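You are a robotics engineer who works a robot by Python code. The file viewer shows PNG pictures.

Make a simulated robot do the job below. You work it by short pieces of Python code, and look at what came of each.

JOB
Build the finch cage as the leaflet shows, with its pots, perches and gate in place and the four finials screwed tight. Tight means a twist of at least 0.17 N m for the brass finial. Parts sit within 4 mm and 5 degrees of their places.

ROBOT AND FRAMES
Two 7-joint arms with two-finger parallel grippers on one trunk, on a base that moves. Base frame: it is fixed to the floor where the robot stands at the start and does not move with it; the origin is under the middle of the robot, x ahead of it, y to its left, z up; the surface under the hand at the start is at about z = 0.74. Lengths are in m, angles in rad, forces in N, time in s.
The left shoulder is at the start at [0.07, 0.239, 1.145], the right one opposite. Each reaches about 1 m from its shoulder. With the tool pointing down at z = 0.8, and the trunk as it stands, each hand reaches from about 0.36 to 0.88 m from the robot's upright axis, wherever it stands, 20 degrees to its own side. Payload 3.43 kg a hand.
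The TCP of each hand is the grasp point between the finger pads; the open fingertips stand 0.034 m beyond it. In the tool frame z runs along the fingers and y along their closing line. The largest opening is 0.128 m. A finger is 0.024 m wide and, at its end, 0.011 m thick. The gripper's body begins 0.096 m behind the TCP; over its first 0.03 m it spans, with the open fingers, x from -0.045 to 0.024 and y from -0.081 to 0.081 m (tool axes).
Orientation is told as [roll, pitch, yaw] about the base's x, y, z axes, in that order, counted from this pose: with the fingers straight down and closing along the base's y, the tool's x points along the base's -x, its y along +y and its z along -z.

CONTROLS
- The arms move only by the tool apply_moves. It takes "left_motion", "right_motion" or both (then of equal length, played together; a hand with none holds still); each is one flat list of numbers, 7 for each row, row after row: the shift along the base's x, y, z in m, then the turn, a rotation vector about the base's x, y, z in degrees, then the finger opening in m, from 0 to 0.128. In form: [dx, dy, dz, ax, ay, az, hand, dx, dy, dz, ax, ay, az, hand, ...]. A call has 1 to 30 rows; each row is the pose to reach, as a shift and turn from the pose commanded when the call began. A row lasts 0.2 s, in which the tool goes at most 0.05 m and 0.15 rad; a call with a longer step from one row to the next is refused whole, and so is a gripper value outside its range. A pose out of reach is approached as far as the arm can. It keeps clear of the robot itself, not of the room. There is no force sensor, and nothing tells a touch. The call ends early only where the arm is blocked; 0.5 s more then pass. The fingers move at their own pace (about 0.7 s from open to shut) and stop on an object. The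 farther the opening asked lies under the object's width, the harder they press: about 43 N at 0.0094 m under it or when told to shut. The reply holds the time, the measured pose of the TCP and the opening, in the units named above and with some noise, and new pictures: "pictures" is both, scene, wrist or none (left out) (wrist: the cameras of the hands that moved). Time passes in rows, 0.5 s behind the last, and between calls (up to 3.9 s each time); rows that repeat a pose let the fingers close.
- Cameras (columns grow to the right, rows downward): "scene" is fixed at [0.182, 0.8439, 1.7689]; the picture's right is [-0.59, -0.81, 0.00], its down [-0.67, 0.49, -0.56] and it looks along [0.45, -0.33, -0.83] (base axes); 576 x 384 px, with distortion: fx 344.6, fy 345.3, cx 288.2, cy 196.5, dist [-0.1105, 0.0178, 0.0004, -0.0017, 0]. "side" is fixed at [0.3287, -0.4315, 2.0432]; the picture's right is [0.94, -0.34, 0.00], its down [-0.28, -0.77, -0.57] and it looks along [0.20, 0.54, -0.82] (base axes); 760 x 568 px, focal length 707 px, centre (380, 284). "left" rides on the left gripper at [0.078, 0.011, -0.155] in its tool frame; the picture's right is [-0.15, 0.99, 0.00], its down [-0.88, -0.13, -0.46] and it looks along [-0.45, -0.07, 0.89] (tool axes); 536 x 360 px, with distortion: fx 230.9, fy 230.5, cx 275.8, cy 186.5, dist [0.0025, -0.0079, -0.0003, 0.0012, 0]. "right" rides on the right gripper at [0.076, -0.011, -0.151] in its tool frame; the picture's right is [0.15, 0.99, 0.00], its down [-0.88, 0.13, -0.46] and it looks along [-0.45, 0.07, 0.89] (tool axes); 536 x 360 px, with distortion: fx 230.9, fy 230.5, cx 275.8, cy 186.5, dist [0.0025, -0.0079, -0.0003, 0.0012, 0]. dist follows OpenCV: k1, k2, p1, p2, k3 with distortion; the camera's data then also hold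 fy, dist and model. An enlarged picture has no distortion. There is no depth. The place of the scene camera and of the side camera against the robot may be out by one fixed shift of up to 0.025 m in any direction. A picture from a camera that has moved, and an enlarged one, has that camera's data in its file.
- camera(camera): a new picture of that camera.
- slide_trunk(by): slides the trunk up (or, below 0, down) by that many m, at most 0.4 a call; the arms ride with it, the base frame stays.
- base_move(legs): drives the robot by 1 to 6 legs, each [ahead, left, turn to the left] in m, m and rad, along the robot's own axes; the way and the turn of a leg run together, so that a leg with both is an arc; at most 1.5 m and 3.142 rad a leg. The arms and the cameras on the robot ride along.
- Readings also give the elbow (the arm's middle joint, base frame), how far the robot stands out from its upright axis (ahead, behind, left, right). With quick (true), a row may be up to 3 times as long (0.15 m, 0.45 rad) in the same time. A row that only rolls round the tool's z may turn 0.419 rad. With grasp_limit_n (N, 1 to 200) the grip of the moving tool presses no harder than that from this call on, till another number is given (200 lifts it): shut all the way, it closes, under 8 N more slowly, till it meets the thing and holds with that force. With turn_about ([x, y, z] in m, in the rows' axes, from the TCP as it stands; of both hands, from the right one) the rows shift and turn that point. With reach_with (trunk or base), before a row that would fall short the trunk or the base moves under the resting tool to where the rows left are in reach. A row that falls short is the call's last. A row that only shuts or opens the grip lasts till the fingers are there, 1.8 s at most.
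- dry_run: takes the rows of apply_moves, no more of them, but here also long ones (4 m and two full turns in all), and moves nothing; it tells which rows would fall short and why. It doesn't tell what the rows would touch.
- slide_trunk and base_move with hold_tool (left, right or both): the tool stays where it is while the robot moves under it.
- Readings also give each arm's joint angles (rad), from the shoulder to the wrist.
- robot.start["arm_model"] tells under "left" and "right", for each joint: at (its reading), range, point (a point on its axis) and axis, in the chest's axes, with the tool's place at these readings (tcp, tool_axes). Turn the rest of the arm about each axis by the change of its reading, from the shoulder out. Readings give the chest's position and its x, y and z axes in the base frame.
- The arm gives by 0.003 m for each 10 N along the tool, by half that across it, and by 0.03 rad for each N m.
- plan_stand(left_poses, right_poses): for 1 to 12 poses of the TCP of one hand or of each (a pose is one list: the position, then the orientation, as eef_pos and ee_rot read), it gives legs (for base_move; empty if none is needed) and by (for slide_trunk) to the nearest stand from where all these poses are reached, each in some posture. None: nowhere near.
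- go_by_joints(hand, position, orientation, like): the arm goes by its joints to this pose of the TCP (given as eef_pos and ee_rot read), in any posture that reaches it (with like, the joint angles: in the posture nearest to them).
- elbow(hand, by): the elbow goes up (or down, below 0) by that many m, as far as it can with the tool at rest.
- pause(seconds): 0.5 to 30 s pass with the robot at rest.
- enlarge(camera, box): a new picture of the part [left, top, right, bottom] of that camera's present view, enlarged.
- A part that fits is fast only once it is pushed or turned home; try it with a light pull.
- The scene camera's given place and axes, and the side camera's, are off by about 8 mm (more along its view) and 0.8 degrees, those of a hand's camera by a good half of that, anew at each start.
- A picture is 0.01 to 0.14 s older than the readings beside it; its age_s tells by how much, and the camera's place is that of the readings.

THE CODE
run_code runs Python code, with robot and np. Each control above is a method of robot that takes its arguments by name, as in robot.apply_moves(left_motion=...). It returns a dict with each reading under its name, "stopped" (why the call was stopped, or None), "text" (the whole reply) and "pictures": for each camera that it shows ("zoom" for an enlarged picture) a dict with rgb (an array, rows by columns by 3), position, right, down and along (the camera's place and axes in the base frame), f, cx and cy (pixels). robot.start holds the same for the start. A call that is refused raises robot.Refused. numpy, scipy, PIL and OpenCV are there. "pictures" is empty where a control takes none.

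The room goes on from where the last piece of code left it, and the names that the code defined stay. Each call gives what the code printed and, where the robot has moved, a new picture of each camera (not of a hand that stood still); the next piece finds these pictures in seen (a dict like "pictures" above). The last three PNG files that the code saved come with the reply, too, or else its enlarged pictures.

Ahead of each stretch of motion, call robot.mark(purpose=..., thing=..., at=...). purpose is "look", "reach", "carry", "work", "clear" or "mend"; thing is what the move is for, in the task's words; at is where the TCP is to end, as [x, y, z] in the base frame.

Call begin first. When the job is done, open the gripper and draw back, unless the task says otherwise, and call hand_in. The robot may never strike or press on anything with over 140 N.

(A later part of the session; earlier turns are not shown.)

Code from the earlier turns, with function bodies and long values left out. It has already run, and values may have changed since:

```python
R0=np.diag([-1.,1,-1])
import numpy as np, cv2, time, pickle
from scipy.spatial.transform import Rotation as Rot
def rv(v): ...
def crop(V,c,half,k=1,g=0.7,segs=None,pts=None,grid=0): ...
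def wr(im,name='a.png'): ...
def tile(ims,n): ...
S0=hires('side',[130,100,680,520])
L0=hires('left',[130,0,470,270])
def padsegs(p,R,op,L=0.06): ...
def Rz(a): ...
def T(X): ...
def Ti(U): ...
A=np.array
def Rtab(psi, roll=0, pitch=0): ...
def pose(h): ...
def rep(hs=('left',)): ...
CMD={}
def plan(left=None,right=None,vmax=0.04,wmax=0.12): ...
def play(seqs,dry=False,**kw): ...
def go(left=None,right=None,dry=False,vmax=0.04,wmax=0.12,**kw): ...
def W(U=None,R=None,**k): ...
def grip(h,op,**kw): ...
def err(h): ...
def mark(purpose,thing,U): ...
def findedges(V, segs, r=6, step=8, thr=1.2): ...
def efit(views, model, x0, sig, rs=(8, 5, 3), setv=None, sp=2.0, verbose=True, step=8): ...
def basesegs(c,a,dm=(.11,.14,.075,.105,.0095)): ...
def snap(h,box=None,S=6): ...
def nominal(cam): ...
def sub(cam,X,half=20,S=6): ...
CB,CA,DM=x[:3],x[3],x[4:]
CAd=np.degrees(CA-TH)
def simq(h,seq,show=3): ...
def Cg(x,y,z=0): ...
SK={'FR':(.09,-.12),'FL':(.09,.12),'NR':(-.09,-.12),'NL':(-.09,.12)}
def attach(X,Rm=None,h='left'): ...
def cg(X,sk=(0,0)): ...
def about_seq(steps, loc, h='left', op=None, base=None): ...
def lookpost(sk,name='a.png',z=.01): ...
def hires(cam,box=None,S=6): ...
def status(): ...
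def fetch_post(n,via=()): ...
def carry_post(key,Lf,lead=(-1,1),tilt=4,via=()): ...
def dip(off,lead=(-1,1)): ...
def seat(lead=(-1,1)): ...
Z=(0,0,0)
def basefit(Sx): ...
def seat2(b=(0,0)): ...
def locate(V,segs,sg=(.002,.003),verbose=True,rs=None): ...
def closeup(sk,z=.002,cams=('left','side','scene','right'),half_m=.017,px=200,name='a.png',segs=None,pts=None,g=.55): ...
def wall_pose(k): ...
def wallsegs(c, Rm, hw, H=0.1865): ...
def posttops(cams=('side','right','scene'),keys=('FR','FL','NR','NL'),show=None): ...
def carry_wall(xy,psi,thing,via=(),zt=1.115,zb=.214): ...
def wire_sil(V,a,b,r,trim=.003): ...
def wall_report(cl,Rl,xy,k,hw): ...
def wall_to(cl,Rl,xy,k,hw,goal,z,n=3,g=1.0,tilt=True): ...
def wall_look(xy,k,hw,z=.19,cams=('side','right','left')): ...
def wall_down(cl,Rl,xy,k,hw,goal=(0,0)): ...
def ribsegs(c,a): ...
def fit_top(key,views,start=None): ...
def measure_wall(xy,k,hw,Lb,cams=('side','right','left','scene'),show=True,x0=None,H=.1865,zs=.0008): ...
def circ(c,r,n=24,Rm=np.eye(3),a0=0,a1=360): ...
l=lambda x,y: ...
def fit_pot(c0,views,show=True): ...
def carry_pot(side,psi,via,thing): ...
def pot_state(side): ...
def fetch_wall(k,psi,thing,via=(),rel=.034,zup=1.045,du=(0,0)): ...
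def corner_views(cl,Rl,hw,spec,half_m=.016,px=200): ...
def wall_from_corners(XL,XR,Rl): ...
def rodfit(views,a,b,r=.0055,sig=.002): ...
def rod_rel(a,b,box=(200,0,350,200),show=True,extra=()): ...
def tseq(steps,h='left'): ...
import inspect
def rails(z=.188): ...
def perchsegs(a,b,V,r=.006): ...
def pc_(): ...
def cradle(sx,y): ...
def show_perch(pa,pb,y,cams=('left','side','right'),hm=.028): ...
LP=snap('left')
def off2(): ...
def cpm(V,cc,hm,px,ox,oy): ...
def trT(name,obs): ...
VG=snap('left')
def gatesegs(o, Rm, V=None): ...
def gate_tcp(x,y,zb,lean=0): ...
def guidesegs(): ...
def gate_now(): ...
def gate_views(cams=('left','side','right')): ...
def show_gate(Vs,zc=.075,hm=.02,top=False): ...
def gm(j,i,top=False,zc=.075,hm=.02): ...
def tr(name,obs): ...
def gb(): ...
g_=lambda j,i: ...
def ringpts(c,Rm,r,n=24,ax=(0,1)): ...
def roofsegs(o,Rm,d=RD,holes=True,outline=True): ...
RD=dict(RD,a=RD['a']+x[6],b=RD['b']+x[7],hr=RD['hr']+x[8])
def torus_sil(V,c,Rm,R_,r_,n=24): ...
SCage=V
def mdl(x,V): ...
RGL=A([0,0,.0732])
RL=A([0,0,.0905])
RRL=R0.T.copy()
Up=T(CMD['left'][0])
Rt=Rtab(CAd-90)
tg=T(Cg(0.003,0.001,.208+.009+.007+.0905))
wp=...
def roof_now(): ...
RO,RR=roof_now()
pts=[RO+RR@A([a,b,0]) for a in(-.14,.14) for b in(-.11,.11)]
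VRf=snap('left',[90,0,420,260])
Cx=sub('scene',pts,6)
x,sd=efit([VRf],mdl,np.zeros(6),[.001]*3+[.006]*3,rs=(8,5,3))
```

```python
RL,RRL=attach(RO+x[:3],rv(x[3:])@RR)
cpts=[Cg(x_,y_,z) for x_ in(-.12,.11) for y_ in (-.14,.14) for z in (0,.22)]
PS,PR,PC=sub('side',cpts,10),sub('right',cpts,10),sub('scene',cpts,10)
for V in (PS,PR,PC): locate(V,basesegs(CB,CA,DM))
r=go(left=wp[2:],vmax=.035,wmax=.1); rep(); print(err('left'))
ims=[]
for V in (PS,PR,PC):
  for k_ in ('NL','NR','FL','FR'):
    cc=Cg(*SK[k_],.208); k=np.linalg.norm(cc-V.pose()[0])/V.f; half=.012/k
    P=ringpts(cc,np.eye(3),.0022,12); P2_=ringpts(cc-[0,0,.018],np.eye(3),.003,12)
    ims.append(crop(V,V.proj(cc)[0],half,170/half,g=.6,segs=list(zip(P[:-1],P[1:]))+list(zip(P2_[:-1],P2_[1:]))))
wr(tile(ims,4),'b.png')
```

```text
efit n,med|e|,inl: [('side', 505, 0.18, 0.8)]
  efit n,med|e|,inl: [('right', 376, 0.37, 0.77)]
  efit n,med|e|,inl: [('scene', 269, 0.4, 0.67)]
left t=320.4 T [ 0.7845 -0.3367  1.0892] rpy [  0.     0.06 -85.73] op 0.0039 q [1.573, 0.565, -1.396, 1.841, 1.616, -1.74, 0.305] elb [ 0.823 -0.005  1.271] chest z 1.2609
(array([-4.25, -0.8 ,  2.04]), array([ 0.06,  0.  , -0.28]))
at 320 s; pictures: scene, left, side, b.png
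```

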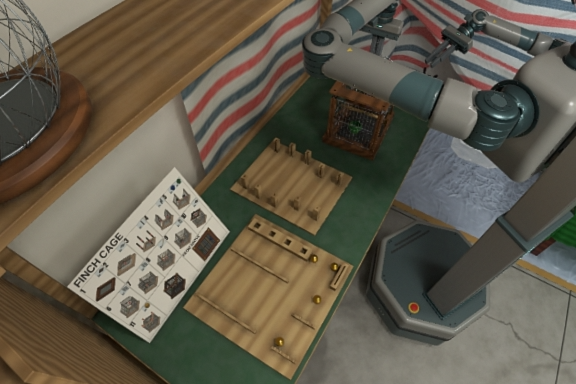

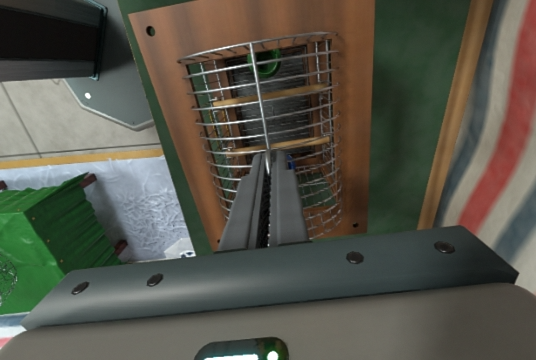

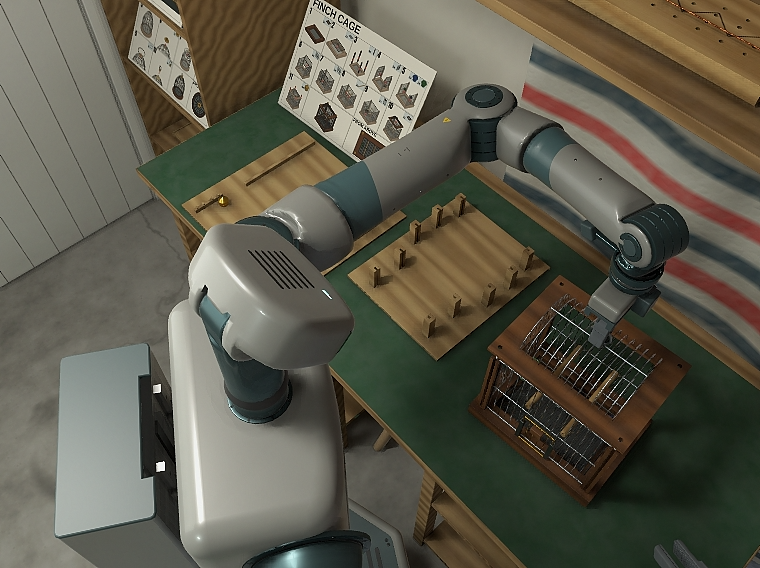

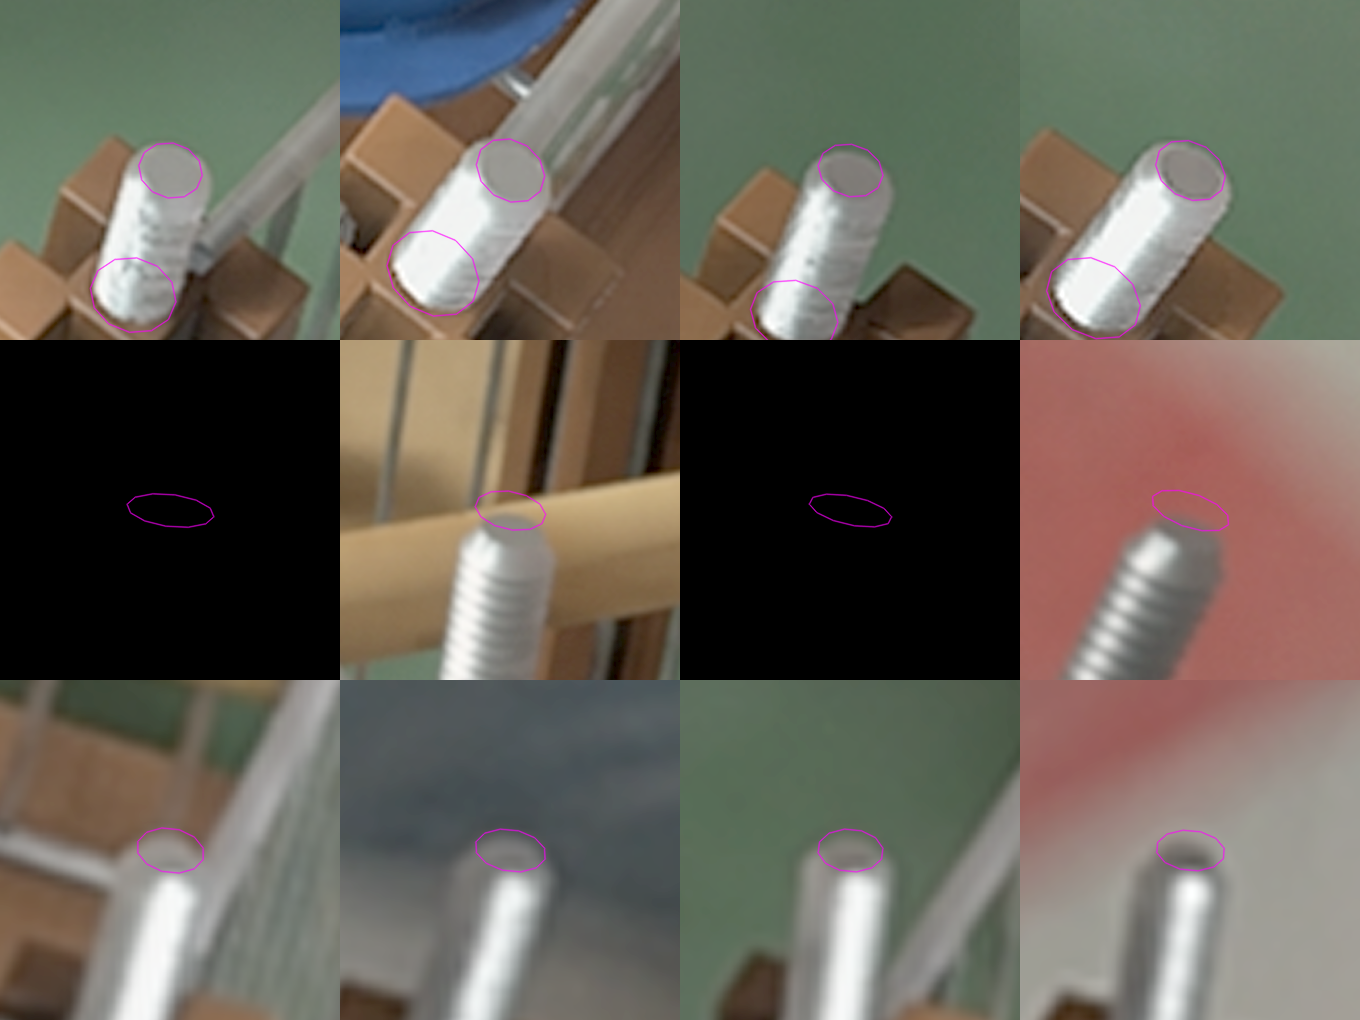

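```python
cpts=[Cg(x_,y_,z) for x_ in(-.12,.12) for y_ in (-.145,.145) for z in (0,.24)]
def roof_c(o,Rm): return (cg(o,(0,0))*1000).round(2),np.degrees(Rot.from_matrix(Rz(CA).T@Rm@Rz(-np.pi/2).T).as_rotvec()).round(2)
def roof_fit(update=True,show=True):
    global RL,RRL,RO,RR
    RO,RR=roof_now(); print('readings',roof_c(RO,RR))
    Vs=[sub(c,cpts,8) for c in ('side','right','scene')]
    Vs[0].d=PS.d.copy(); Vs[2].d=PC.d.copy(); locate(Vs[1],basesegs(CB,CA,DM),verbose=False)
    def mdl(x,V):
        o,Rm=RO+x[:3],rv(x[3:6])@RR; s=roofsegs(o,Rm,RD)
        # lower edges that face the camera
        pc=Rm.T@(V.pose()[0]-o); a,b,t=RD['a'],RD['b'],RD['t']+x[6]; f=lambda *q:o+Rm@A(q)
        if abs(pc[0])>a+.01: sx=np.sign(pc[0]); s.append((f(sx*a,-b,-t),f(sx*a,b,-t)))
        if abs(pc[1])>b+.01: sy=np.sign(pc[1]); s.append((f(-a,sy*b,-t),f(a,sy*b,-t)))
        return s
    x,sd=efit(Vs,mdl,np.zeros(7),[.0015]*3+[.004]*3+[.001],rs=(8,5,3)); RO,RR=RO+x[:3],rv(x[3:6])@RR; RD['t']+=x[6]*.5
    print('vision',roof_c(RO,RR),RD['t'])
    if update: RL,RRL=attach(RO,RR)
    if show:
        ims=[]
        for V in Vs[:2]+Vs[2:]:
          for k_ in ('NL','NR','FL','FR'):
            cc=Cg(*SK[k_],cg(RO,(0,0))[2]-.004); k=np.linalg.norm(cc-V.pose()[0])/V.f; half=.025/k
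            P=ringpts(Cg(*SK[k_],.2077),np.eye(3),.0018,12)
            ims.append(crop(V,V.proj(cc)[0],half,170/half,g=.6,segs=list(zip(P[:-1],P[1:]))+mdl(np.zeros(7),V)))
        wr(tile(ims,4),'a.png')
    return Vs
Vs=roof_fit()
```

```text
readings (array([ -1.38,   0.33, 225.99]), array([ 0.05, -0.15, -0.25]))
  efit n,med|e|,inl: [('side', 360, 0.6, 0.71), ('right', 240, 0.34, 0.97), ('scene', 156, 0.43, 0.91)]
vision (array([ -0.23,   0.8 , 224.76]), array([ 0.15,  0.01, -0.18])) 0.00732717909252565
at 320 s; pictures: a.png
```

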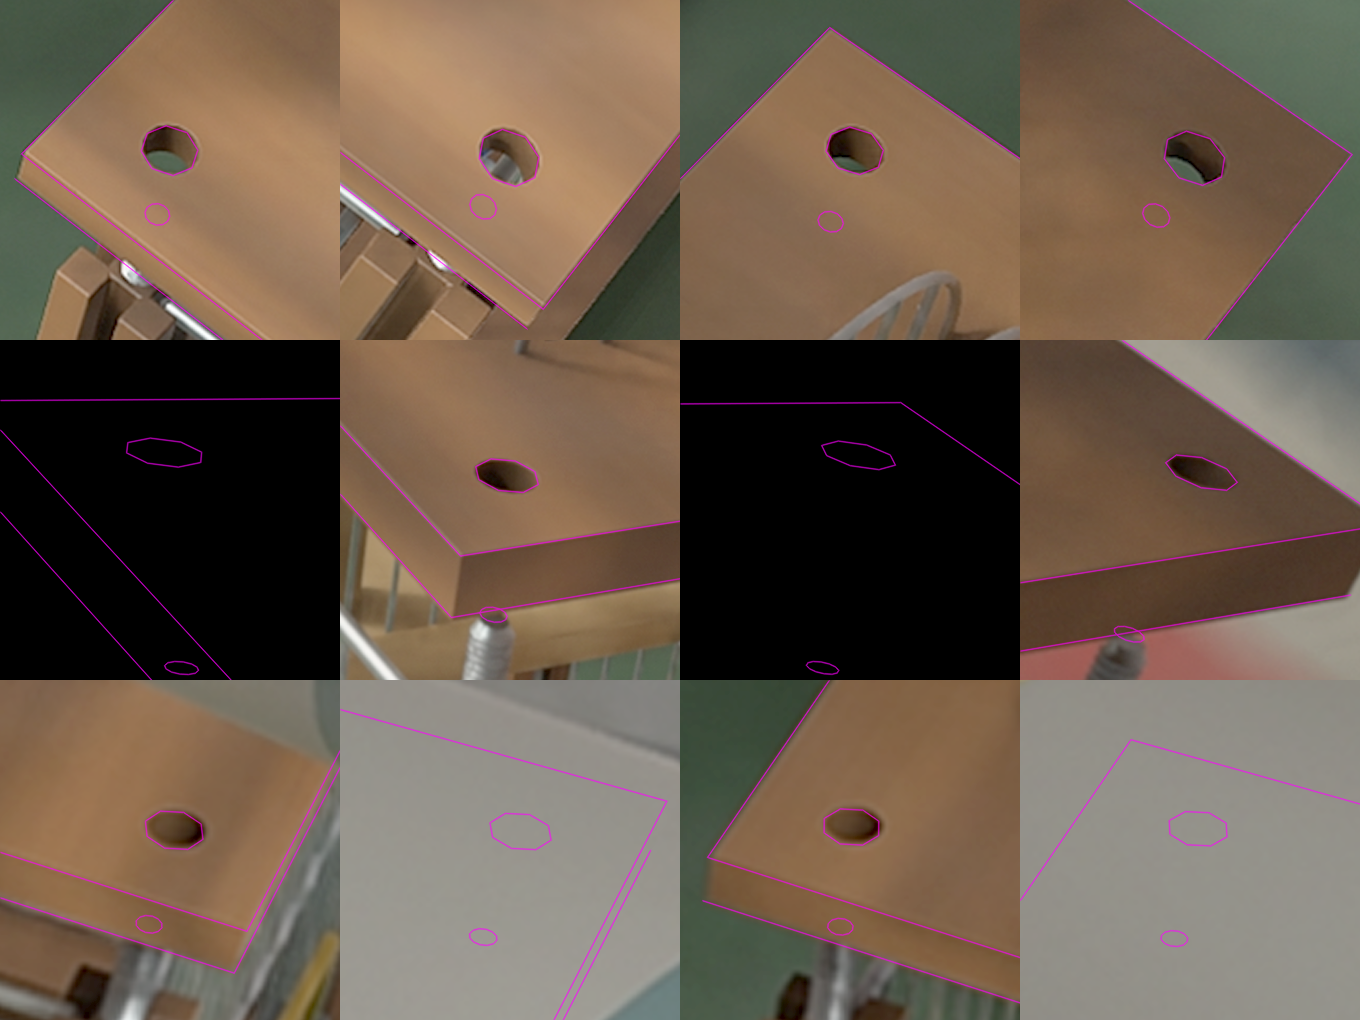

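```python
RD['t']=.0078
r=play(about_seq([((0.1,-.3,-3),(-.08,0,.1)),((.2,-.6,-6),(-.15,0,.18)),((.2,-.6,-7.3),(-.15,0,.18))],RL)); print(err('left'))
Vs=roof_fit()
```

```text
(array([-4.03,  0.12,  0.94]), array([-0.12, -0.24,  0.12]))
readings (array([  0.63,   0.8 , 216.37]), array([-0.2 , -0.22,  0.39]))
  efit n,med|e|,inl: [('side', 352, 0.7, 0.89), ('right', 253, 0.42, 0.93), ('scene', 156, 0.32, 0.9)]
vision (array([  0.97,   0.46, 218.2 ]), array([-0.15, -0.16,  0.3 ])) 0.00768207426936274
at 321 s; pictures: scene, left, side, a.png
```

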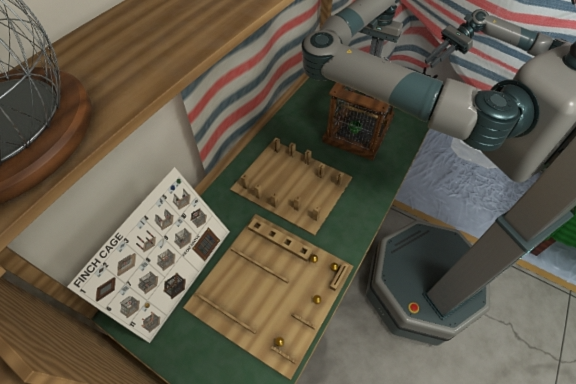

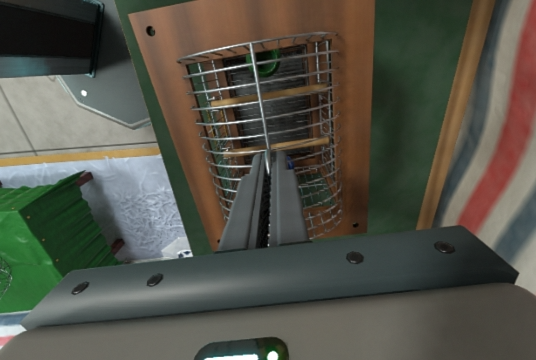

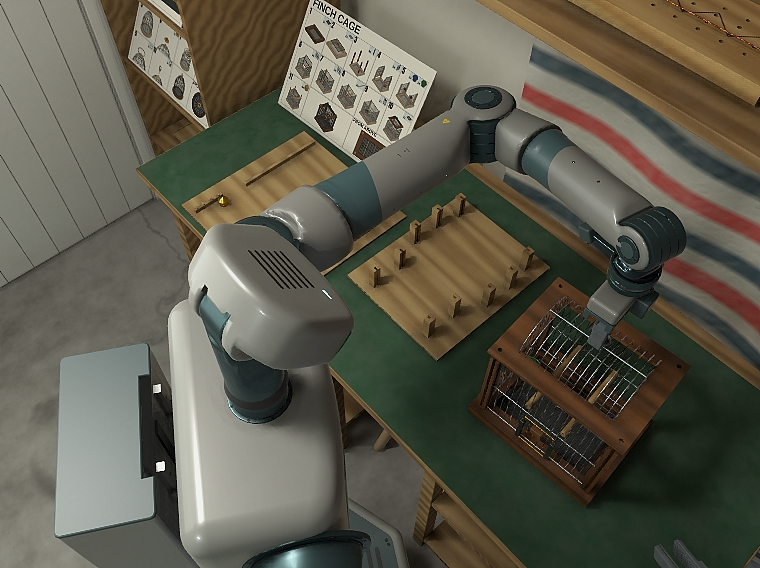

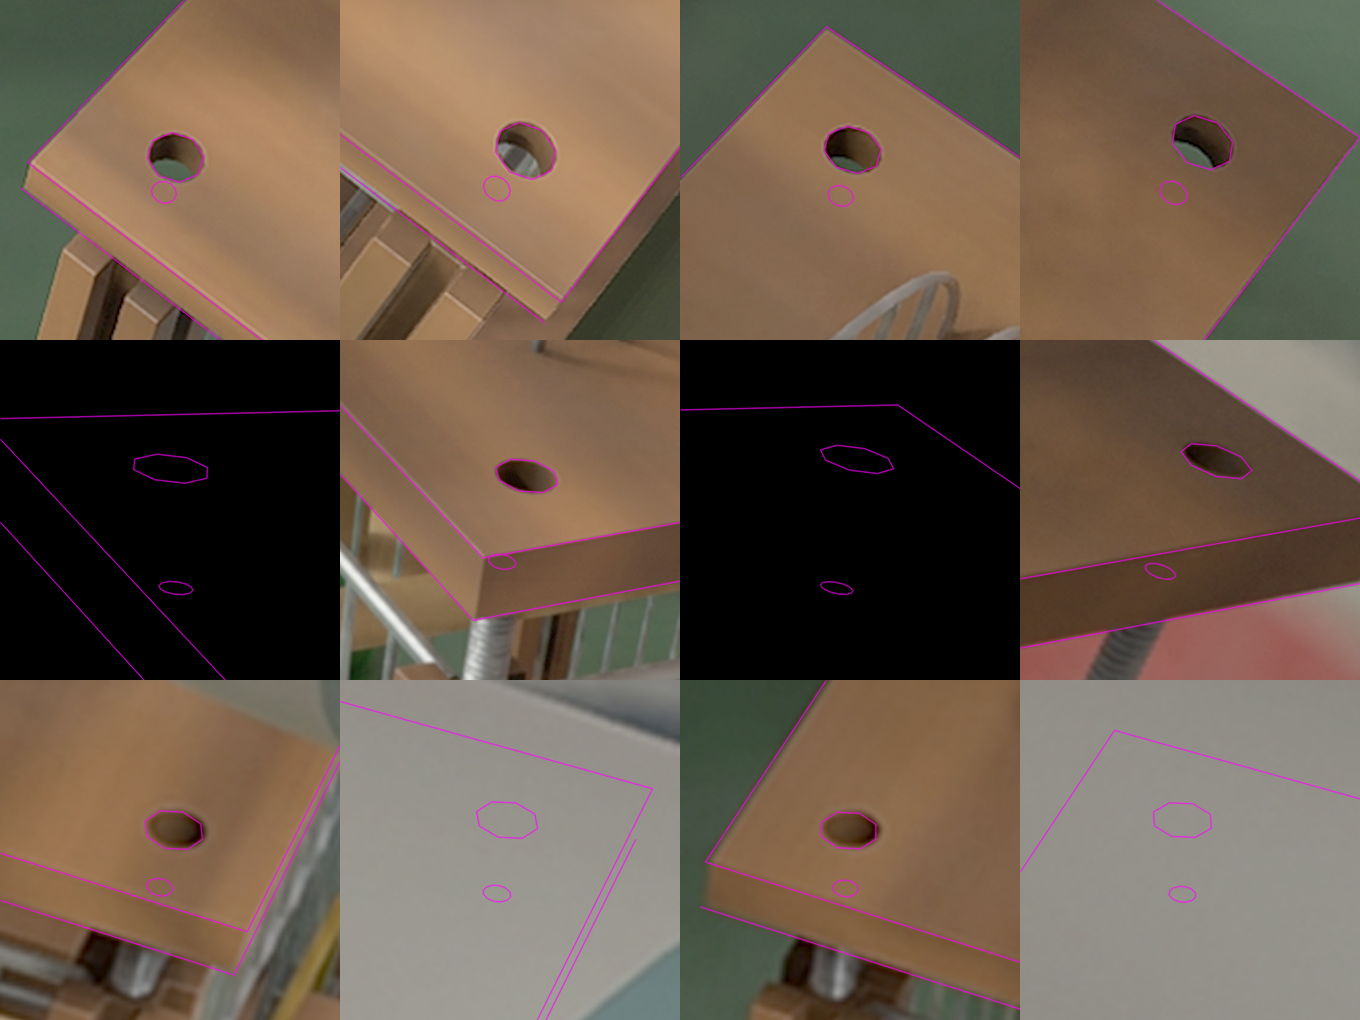

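```python
r=play(about_seq([((-.7,-.3,-1.2),(.1,.1,-.2)),((-.8,-.3,-2.8),(.1,.1,-.25)),((-.8,-.3,-4.8),(.1,.1,-.25))],RL)); print(err('left'))
Vs=roof_fit()
```

```text
(array([-3.25, -0.53,  2.04]), array([ 0.02, -0.33,  0.25]))
readings (array([  1.05,  -0.35, 214.5 ]), array([ 0.08, -0.16,  0.18]))
  efit n,med|e|,inl: [('side', 357, 0.6, 0.97), ('right', 262, 0.42, 0.84), ('scene', 151, 0.48, 0.81)]
vision (array([  0.31,  -0.16, 213.41]), array([-0.  , -0.09,  0.2 ])) 0.007626657320894625
at 322 s; pictures: scene, left, side, a.png
```

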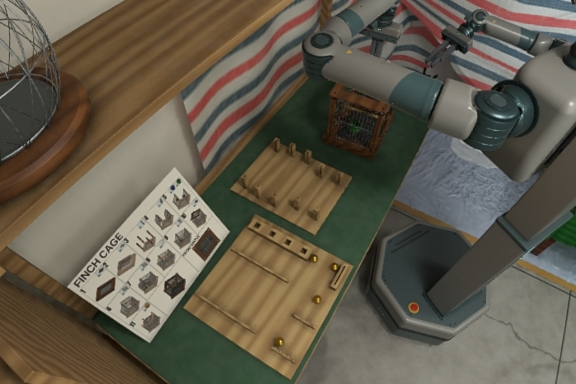

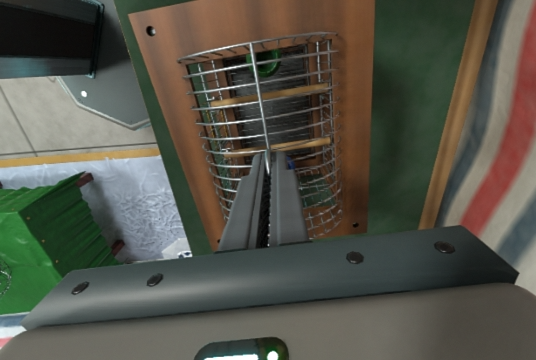

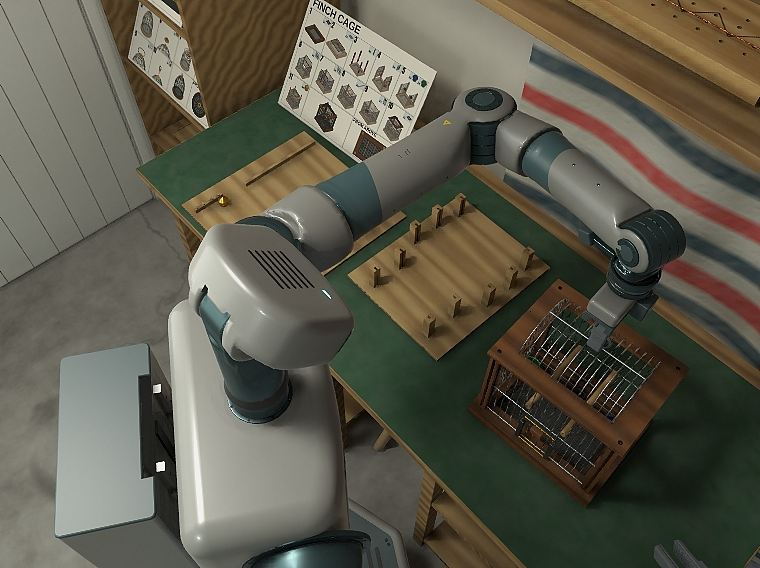

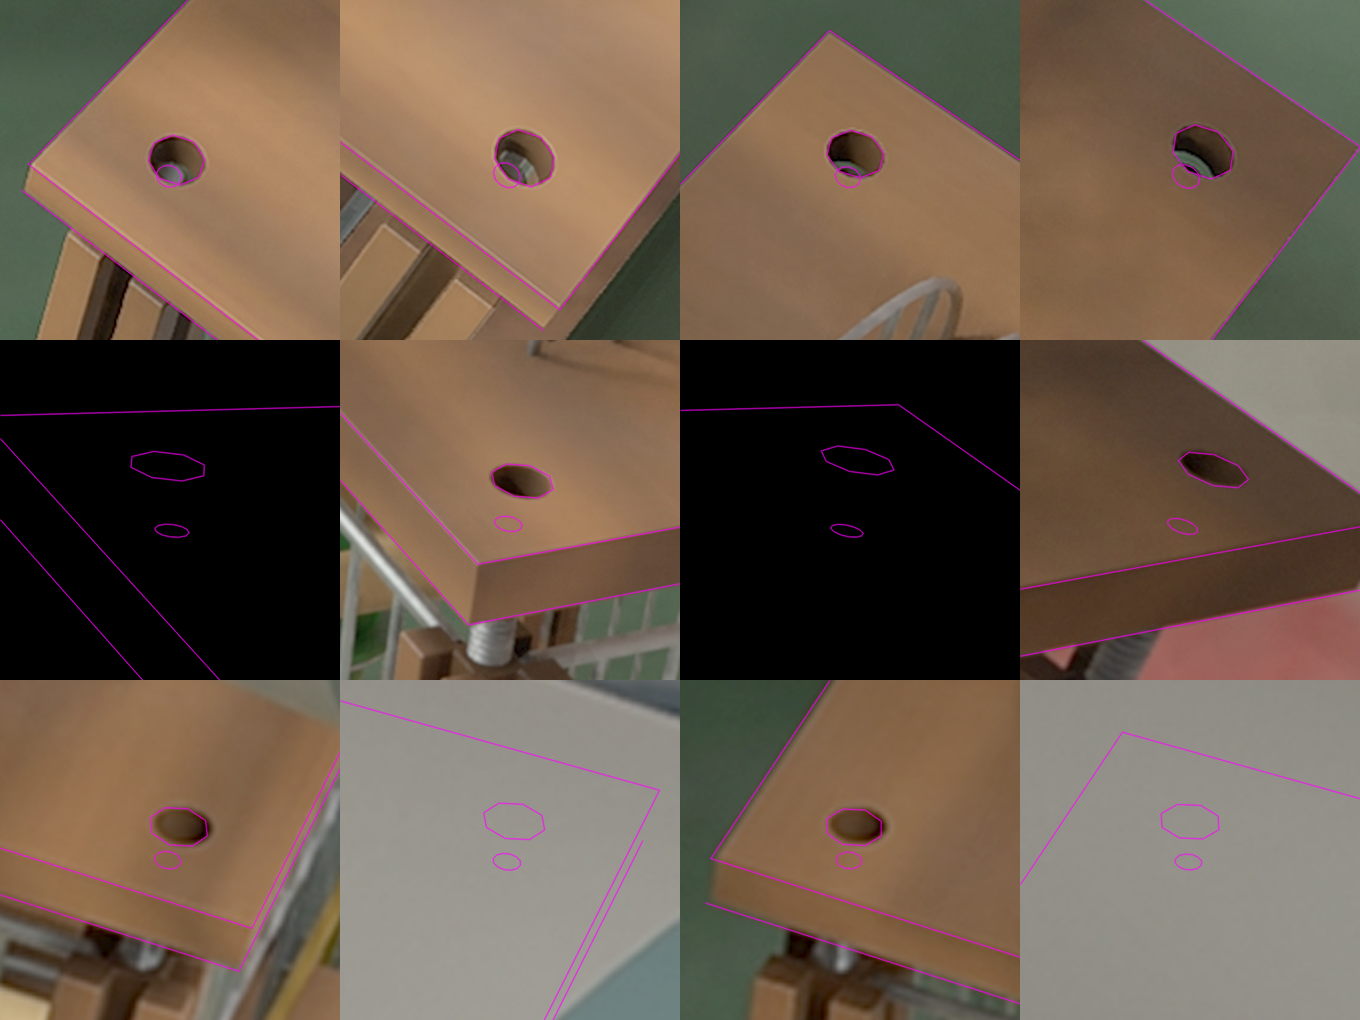

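```python
r=play(about_seq([((-.1,0,-3),(0,0,-.05)),((-.2,0,-7.5),(0,0,-.1))],RL)); e=err('left'); print(e)
if e[0][2]<4:
    r=play(about_seq([((0,0,-4),Z),((0,0,-7.5),Z),((0,0,-9.5),Z)],RL)); print(err('left'))
Vs=roof_fit()
```

```text
(array([-4.04, -1.62,  1.04]), array([ 0.08, -0.44, -0.16]))
(array([-5.24, -1.13,  2.94]), array([ 0.06, -0.1 , -0.05]))
readings (array([ -2.29,  -0.51, 197.31]), array([ 0.05,  0.14, -0.2 ]))
  efit n,med|e|,inl: [('side', 350, 0.68, 0.79), ('right', 280, 0.5, 0.76), ('scene', 146, 0.54, 0.82)]
vision (array([ -0.89,   0.28, 197.79]), array([ 0.11,  0.07, -0.22])) 0.00762786587643737
at 324 s; pictures: scene, left, side, a.png
```

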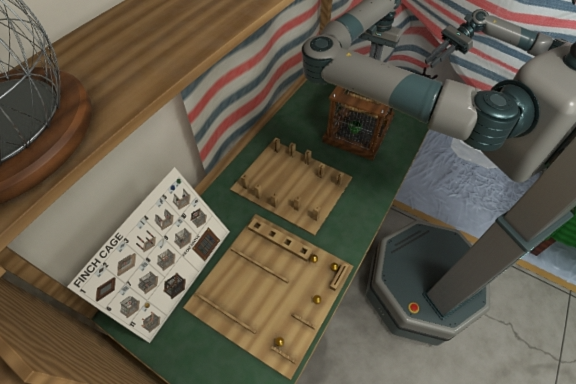

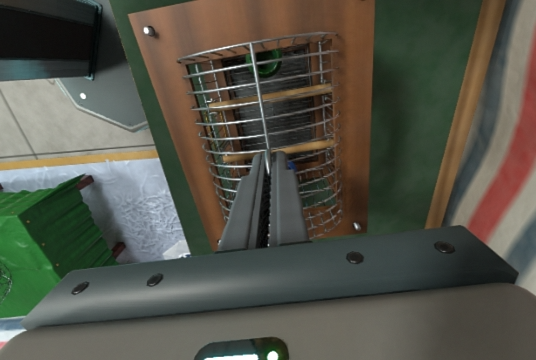

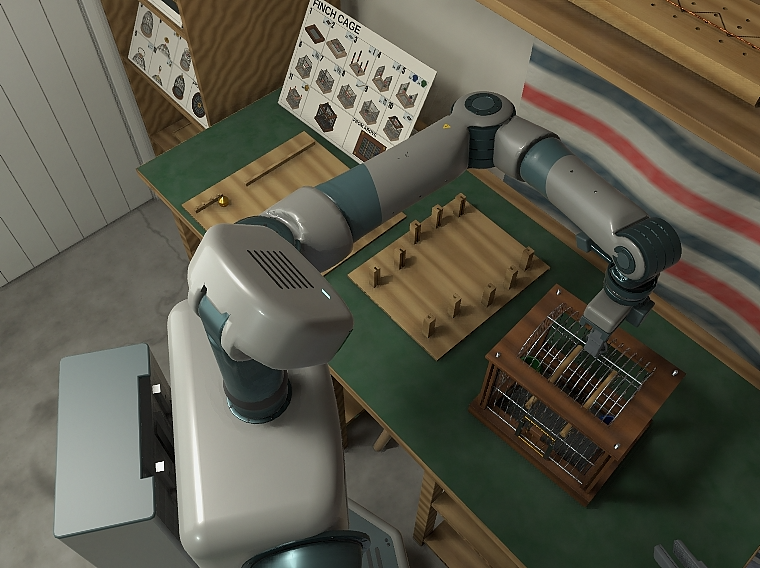

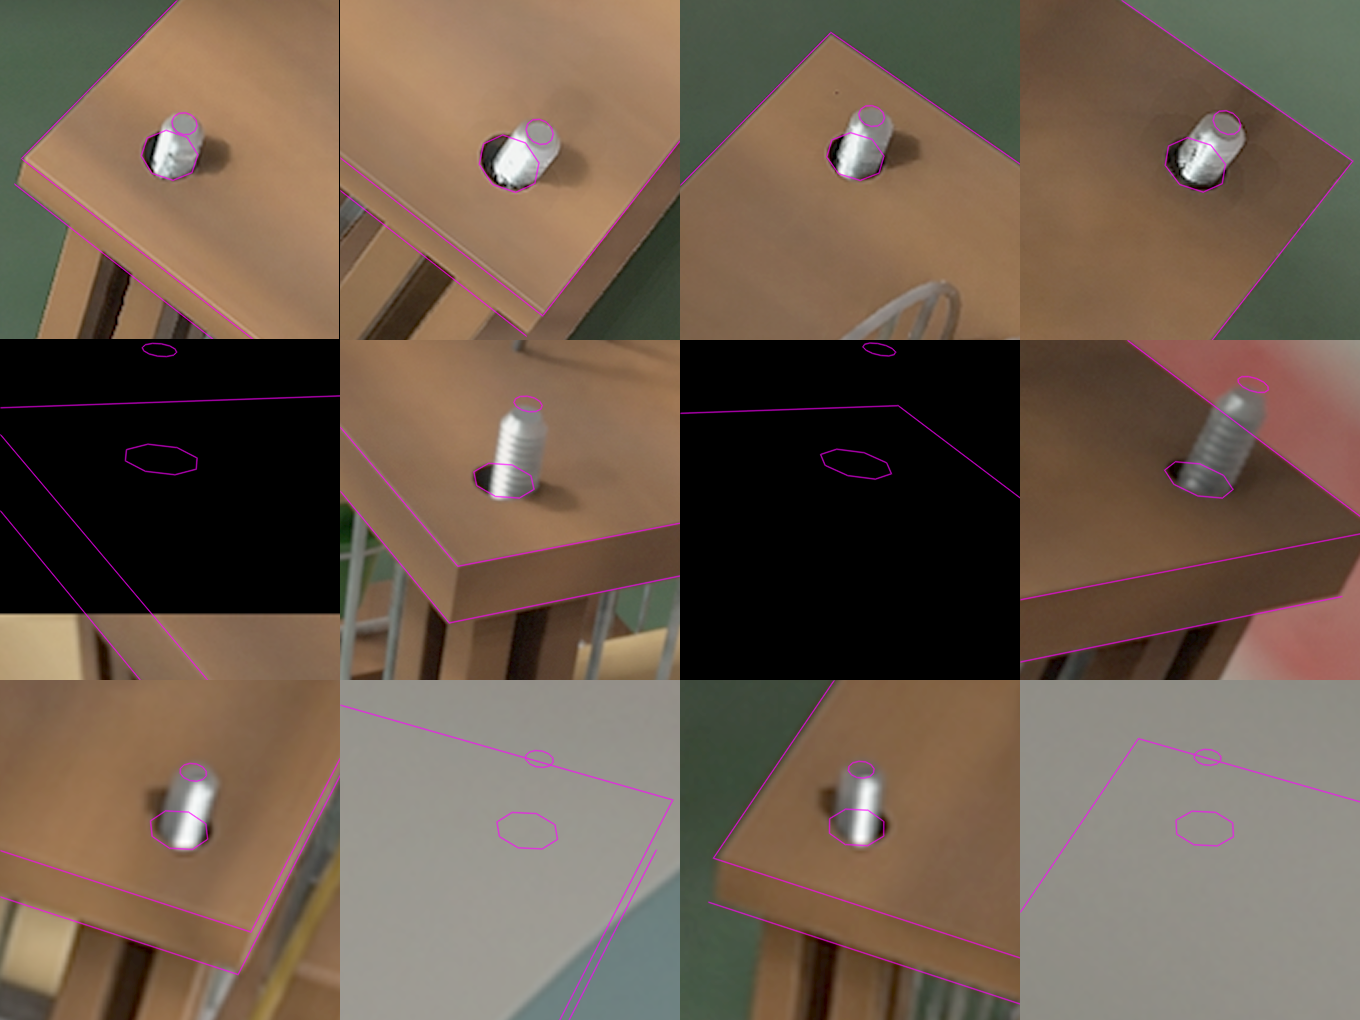

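```python
F0={'f1':[.659,.288],'f2':[.590,.281],'f3':[.584,.400],'f4':[.615,.559]}
CF=sub('scene',[Ti([u,v,z]) for u in(.55,.70) for v in (.25,.6) for z in (.745,.78)],6)
ims=[]
for f in F0:
    cc=Ti(F0[f]+[.758])
    for V in (CF,S0,VG,LP):
        k=np.linalg.norm(cc-V.pose()[0])/V.f; half=.024/k
        ims.append(crop(V,V.proj(cc)[0],half,165/half,g=.6))
wr(tile(ims,4))
V=sub('side',[Ti([1.0,-.3,.76])],60); 
r=robot.camera(camera='side'); 
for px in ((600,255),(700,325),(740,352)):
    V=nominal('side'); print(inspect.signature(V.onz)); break
```

```text
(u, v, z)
at 324 s; pictures: a.png
```

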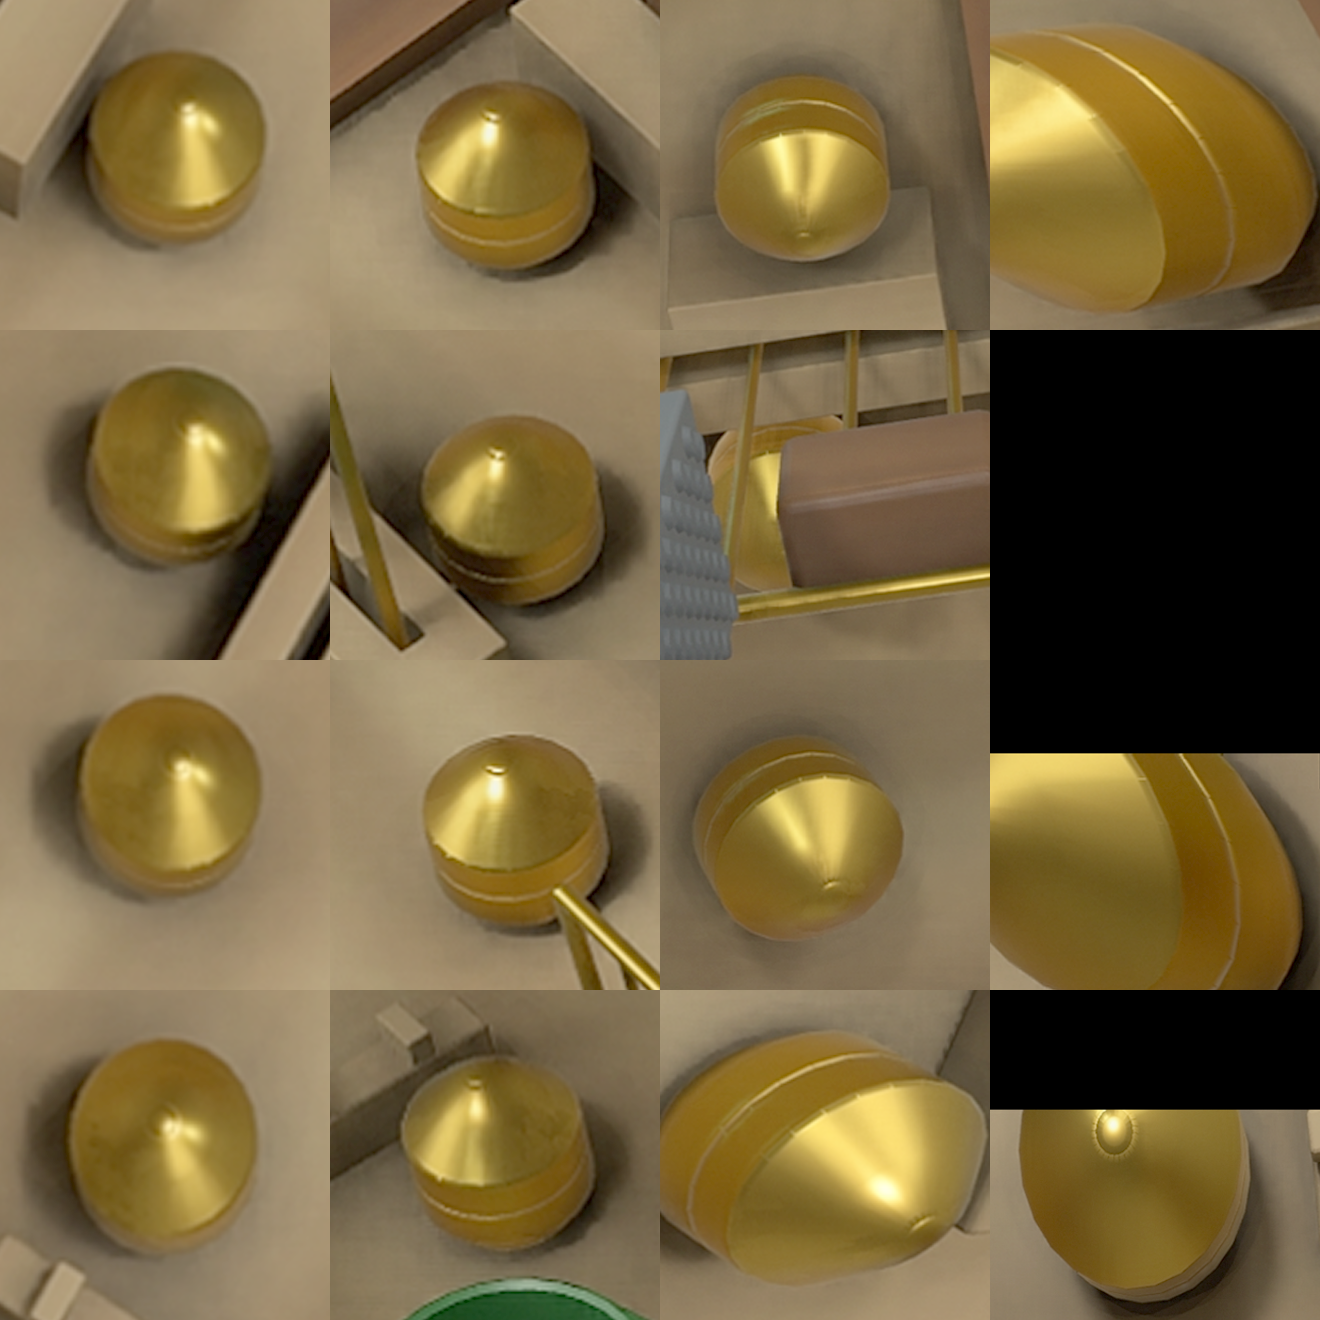

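```python
def arc(c,r,V=None,n=16,span=180,Rm=np.eye(3)):
    if V is None: a=np.linspace(0,2*np.pi,n+1)
    else:
        d=Rm.T@(V.pose()[0]-c); a0=np.arctan2(d[1],d[0]); a=a0+np.radians(np.linspace(-span/2,span/2,n//2+1))
    P=[c+r*(Rm[:,0]*np.cos(s)+Rm[:,1]*np.sin(s)) for s in a]; return list(zip(P[:-1],P[1:]))
FIN={}
for f,views in (('f1',[CF,S0,VG,LP]),('f2',[CF,S0,L0]),('f3',[CF,S0,VG]),('f4',[CF,S0,VG,LP])):
    best=None
    for z0 in (.762,.766):
        c0=Ti(F0[f]+[z0]); x=np.zeros(4)
        m=lambda x,V:arc(c0+x[:3],.013+x[3])
        x,sd=efit(views,m,x,[.002,.002,.003,.0005],rs=(12,8,5,3),verbose=False)
        sc=sum(np.minimum(findedges(V,m(x,V),2)[4],5).sum() for V in views)
        if best is None or sc>best[0]: best=(sc,c0+x[:3],.013+x[3])
    FIN[f]=best[1]; print(f,T(best[1]),best[2].round(4))
ims=[]
for f in F0:
    cc=Ti(F0[f]+[.758])
    for V in (CF,S0,VG,LP):
        k=np.linalg.norm(cc-V.pose()[0])/V.f; half=.024/k; c=FIN[f]
        ims.append(crop(V,V.proj(cc)[0],half,165/half,g=.6,segs=arc(c,.013)+arc(c-[0,0,.007],.013,V)+arc(A([c[0],c[1],.7475]),.010,V),pts=[c+[0,0,.012]]))
wr(tile(ims,4))
V=nominal('side'); print([T(V.onz(u,v,.75)).round(3) for u,v in ((600,255),(700,325),(740,352))])
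```

```text
f1 [0.6584 0.2847 0.7657] 0.0125
f2 [0.5904 0.2765 0.765 ] 0.0125
f3 [0.5854 0.3966 0.765 ] 0.0126
f4 [0.6156 0.557  0.7652] 0.0127
Traceback (most recent call last):
  File "code151", line 23, in <module>
    V=nominal('side'); print([T(V.onz(u,v,.75)).round(3) for u,v in ((600,255),(700,325),(740,352))])
                                ~~~~~^^^^^^^^^
AttributeError: 'View' object has no attribute 'cx'
at 324 s; pictures: a.png
```

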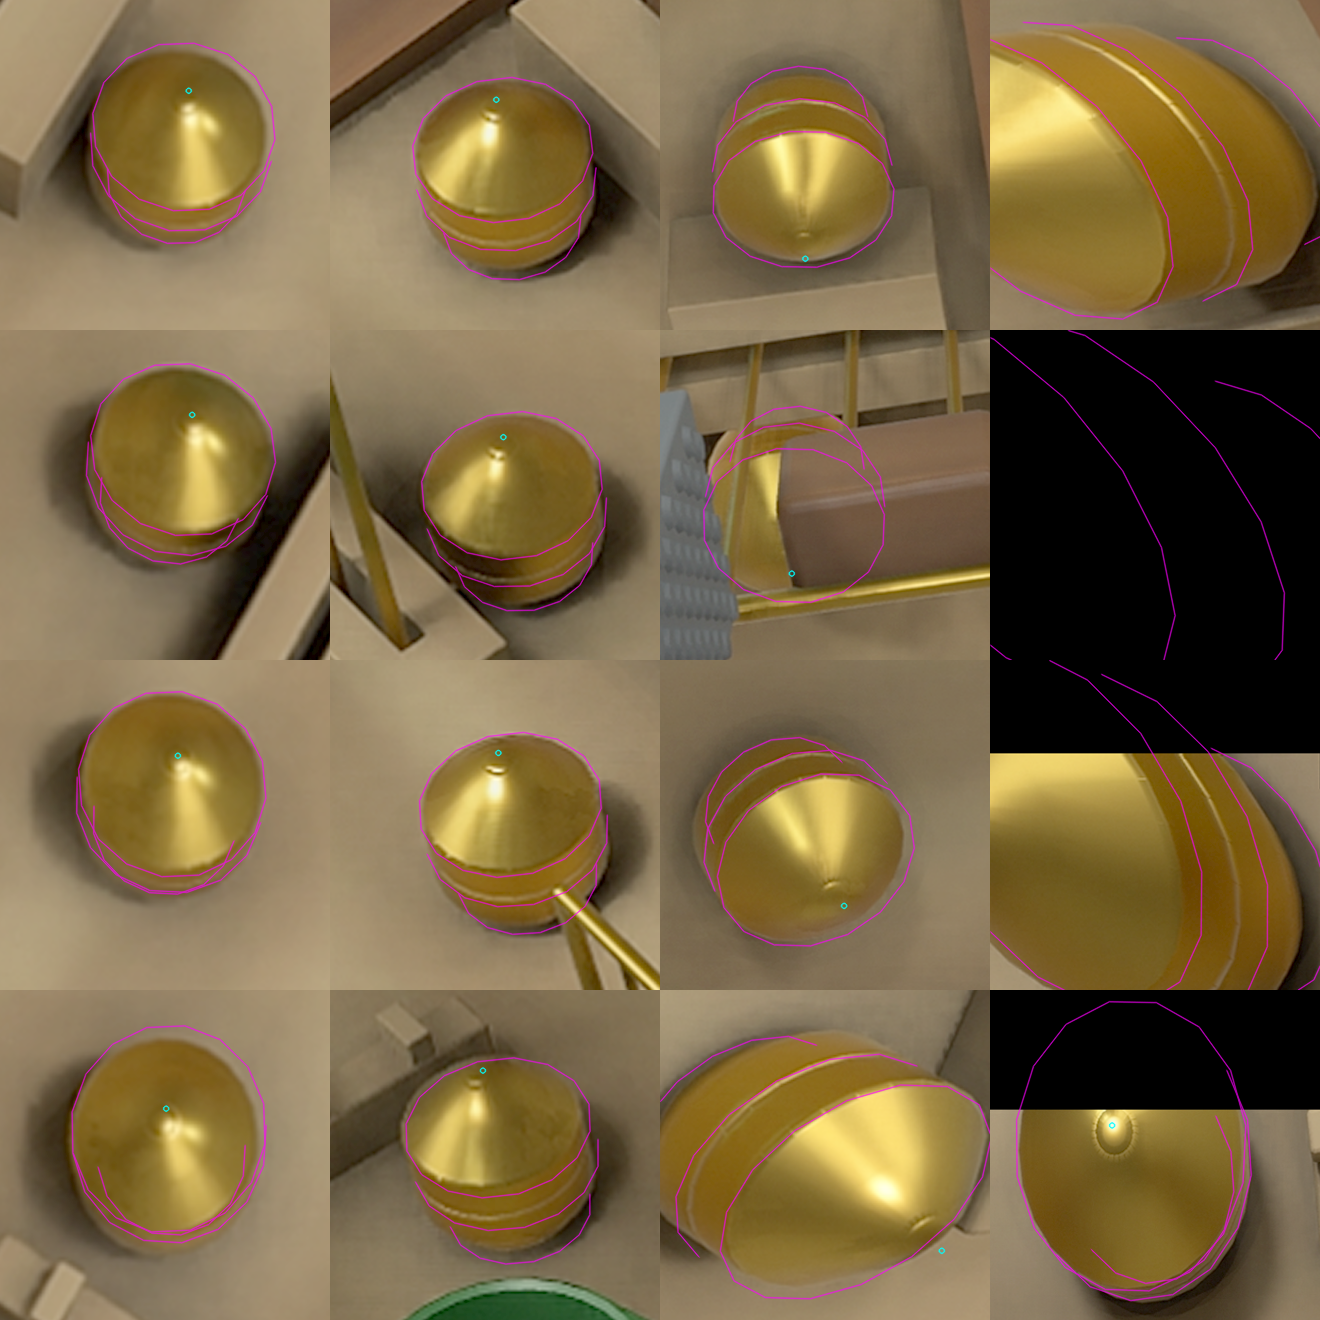

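```python
print([T(SCage.onz(u,v,.741)).round(3) for u,v in ((900,45),(1480,485))],[T(SCage.onz(u,v,.76)).round(3) for u,v in ((1000,15),(1480,375))])
FB=.018  # cone base above the finial's bottom
def finsegs(b,V,Rm=np.eye(3),full=False):
    z=Rm[:,2]; s=arc(b+z*FB,.0125,None,24,Rm=Rm)
    if full: s+=arc(b+z*.0115,.0126,V,Rm=Rm)+arc(b,.0095,V,Rm=Rm)
    return s
for k_ in SK: print(k_,T(Cg(*SK[k_],.198)))
Up=T(CMD['left'][0]); print(Up)
GF=T(FIN['f1']); GF[2]=.7473+.038
wp=[W(Up+[0,0,.056],v=.025,r=.015),W([.785,-.08,1.10],Rtab(-60),r=.08),W([.73,.19,.95],Rtab(-15),op=.036,r=.1),W(GF+[.002,0,.09],Rtab(0),r=.04),W(GF+[.002,0,.03],v=.025)]
go(left=wp,dry=True); simq('left',plan(left=wp)['left'],show=3)
tg=T(Cg(*SK['NR'],.208+.006+.038))
wp2=wp+[W(GF,r=0),W(GF+[0,0,.08],r=.04),W([.76,.10,.98],Rtab(10),r=.1),W([.76,-.12,1.075],Rtab(20),r=.08),W([.70,-.33,1.075],Rtab(35),r=.06),W(tg+[0,0,.04],Rtab(55),r=.03),W(tg)]
go(left=wp2,dry=True); simq('left',plan(left=wp2)['left'][25:],show=3)
```

```text
[array([ 1.142, -0.183,  0.741]), array([ 1.142, -0.438,  0.741])] [array([ 1.167, -0.205,  0.76 ]), array([ 1.166, -0.414,  0.76 ])]
FR [ 0.8851 -0.4496  0.9707]
FL [ 0.8661 -0.2103  0.9707]
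NR [ 0.7057 -0.4639  0.9707]
NL [ 0.6866 -0.2246  0.9707]
[ 0.7882 -0.3367  1.0581]
24 rows; every row is in reach
[ 1.72  0.61 -1.54  1.84  1.72 -1.65  0.29] 0.0 [0.82 0.01 1.32] [ 0.79 -0.32  1.35]
[ 1.79  0.88 -1.63  2.06  1.75 -1.6   0.43] 0.0 [0.8  0.13 1.33] [ 0.79 -0.21  1.34]
[ 1.82  1.17 -1.67  2.22  1.73 -1.62  0.51] 0.0 [0.75 0.24 1.31] [ 0.78 -0.09  1.33]
[ 1.73  1.46 -1.66  2.32  1.63 -1.6   0.6 ] 0.0 [0.67 0.33 1.27] [0.77 0.01 1.29]
[ 1.52  1.74 -1.64  2.34  1.5  -1.48  0.63] 0.0 [0.57 0.4  1.26] [0.75 0.11 1.23]
[ 1.3   1.95 -1.7   2.28  1.4  -1.22  0.65] 0.0 [0.49 0.42 1.29] [0.72 0.2  1.17]
[ 1.13  2.05 -1.87  2.2   1.3  -0.9   0.72] 0.0 [0.45 0.43 1.33] [0.67 0.28 1.11]
[ 0.97  1.92 -1.94  2.12  1.18 -0.68  0.86] 0.0 [0.51 0.42 1.32] [0.66 0.28 1.05]
47 rows; every row is in reach
[ 1.08  2.01 -1.78  2.24  1.3  -0.93  0.85] 0.0 [0.47 0.42 1.33] [0.68 0.25 1.12]
[ 1.06  1.85 -1.47  2.32  1.4  -1.19  1.14] 0.0 [0.54 0.41 1.31] [0.73 0.16 1.18]
[ 1.11  1.6  -1.22  2.34  1.5  -1.48  1.47] 0.0 [0.63 0.37 1.27] [0.76 0.06 1.23]
[ 1.29  1.28 -1.18  2.33  1.6  -1.71  1.85] 0.0 [0.72 0.28 1.23] [ 0.76 -0.05  1.28]
[ 1.53  0.97 -1.37  2.26  1.66 -1.71  2.22] 0.0 [0.79 0.17 1.26] [ 0.75 -0.17  1.31]
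[ 1.68  0.67 -1.56  2.13  1.68 -1.59  2.54] 0.0 [0.82 0.04 1.3 ] [ 0.71 -0.28  1.31]
[ 1.75  0.39 -1.68  1.87  1.72 -1.48  2.78] 0.0 [ 0.81 -0.08  1.33] [ 0.7  -0.4   1.31]
[ 1.71  0.24 -1.77  1.67  1.69 -1.4   2.89] 0.0 [ 0.79 -0.14  1.32] [ 0.71 -0.46  1.26]
at 324 s; pictures: scene, side
```

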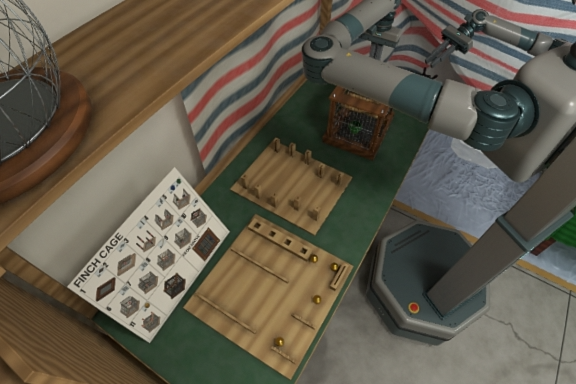

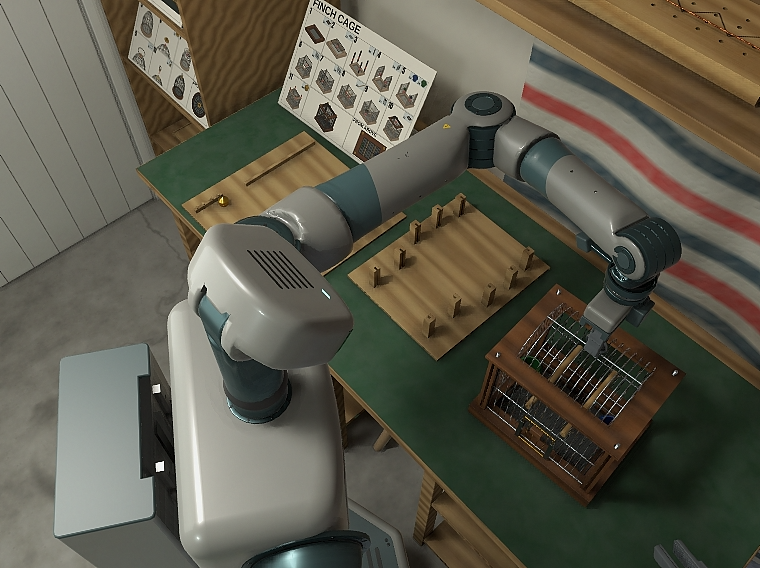

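```python
mark('clear','roof',Up+[0,0,.056])
r=play(tseq([((0,0,.5),.012),((0,0,2),.02),((0,0,5),.024)]))
mark('reach','finial',GF)
r=go(left=wp); rep(); print(err('left'))
def fin_on_tray(f,show=True):
    V=snap('left',[200,80,345,220]); p,R=pose('left'); best=None
    for dx in ((0,0),(.002,0),(-.002,0),(0,.002),(0,-.002)):
        c0=FIN[f]+Ti([*dx,0]); c0[2]=.7653
        m=lambda x,V:arc(c0+[x[0],x[1],0],.0125,None,24)
        x,sd=efit([V],m,[0,0],[.002,.002],rs=(12,6,3),verbose=False); sc=np.minimum(findedges(V,m(x,V),2)[4],5).sum()
        if best is None or sc>best[0]: best=(sc,c0+[x[0],x[1],0])
    c=best[1]; print(f,T(c),'rel',(T(c-p)*1000).round(2))
    if show: wr(crop(V,V.proj(c)[0],(330,300),1.4,segs=finsegs(c-[0,0,FB],V,full=True)+padsegs(p,R,V.op)))
    return c
c=fin_on_tray('f1')
```

```text
left t=331.0 T [0.6552 0.2823 0.817 ] rpy [-0.06  0.11 -0.36] op 0.0353 q [1.3, 2.004, -2.129, 2.147, 1.168, -0.845, 0.777] elb [0.46  0.434 1.285] chest z 1.2609
(array([-5.18, -2.38,  1.7 ]), array([-0.06,  0.11, -0.36]))
f1 [0.6579 0.2848 0.7653] rel [  2.66   2.53 -51.7 ]
at 331 s; pictures: scene, left, side, a.png
```

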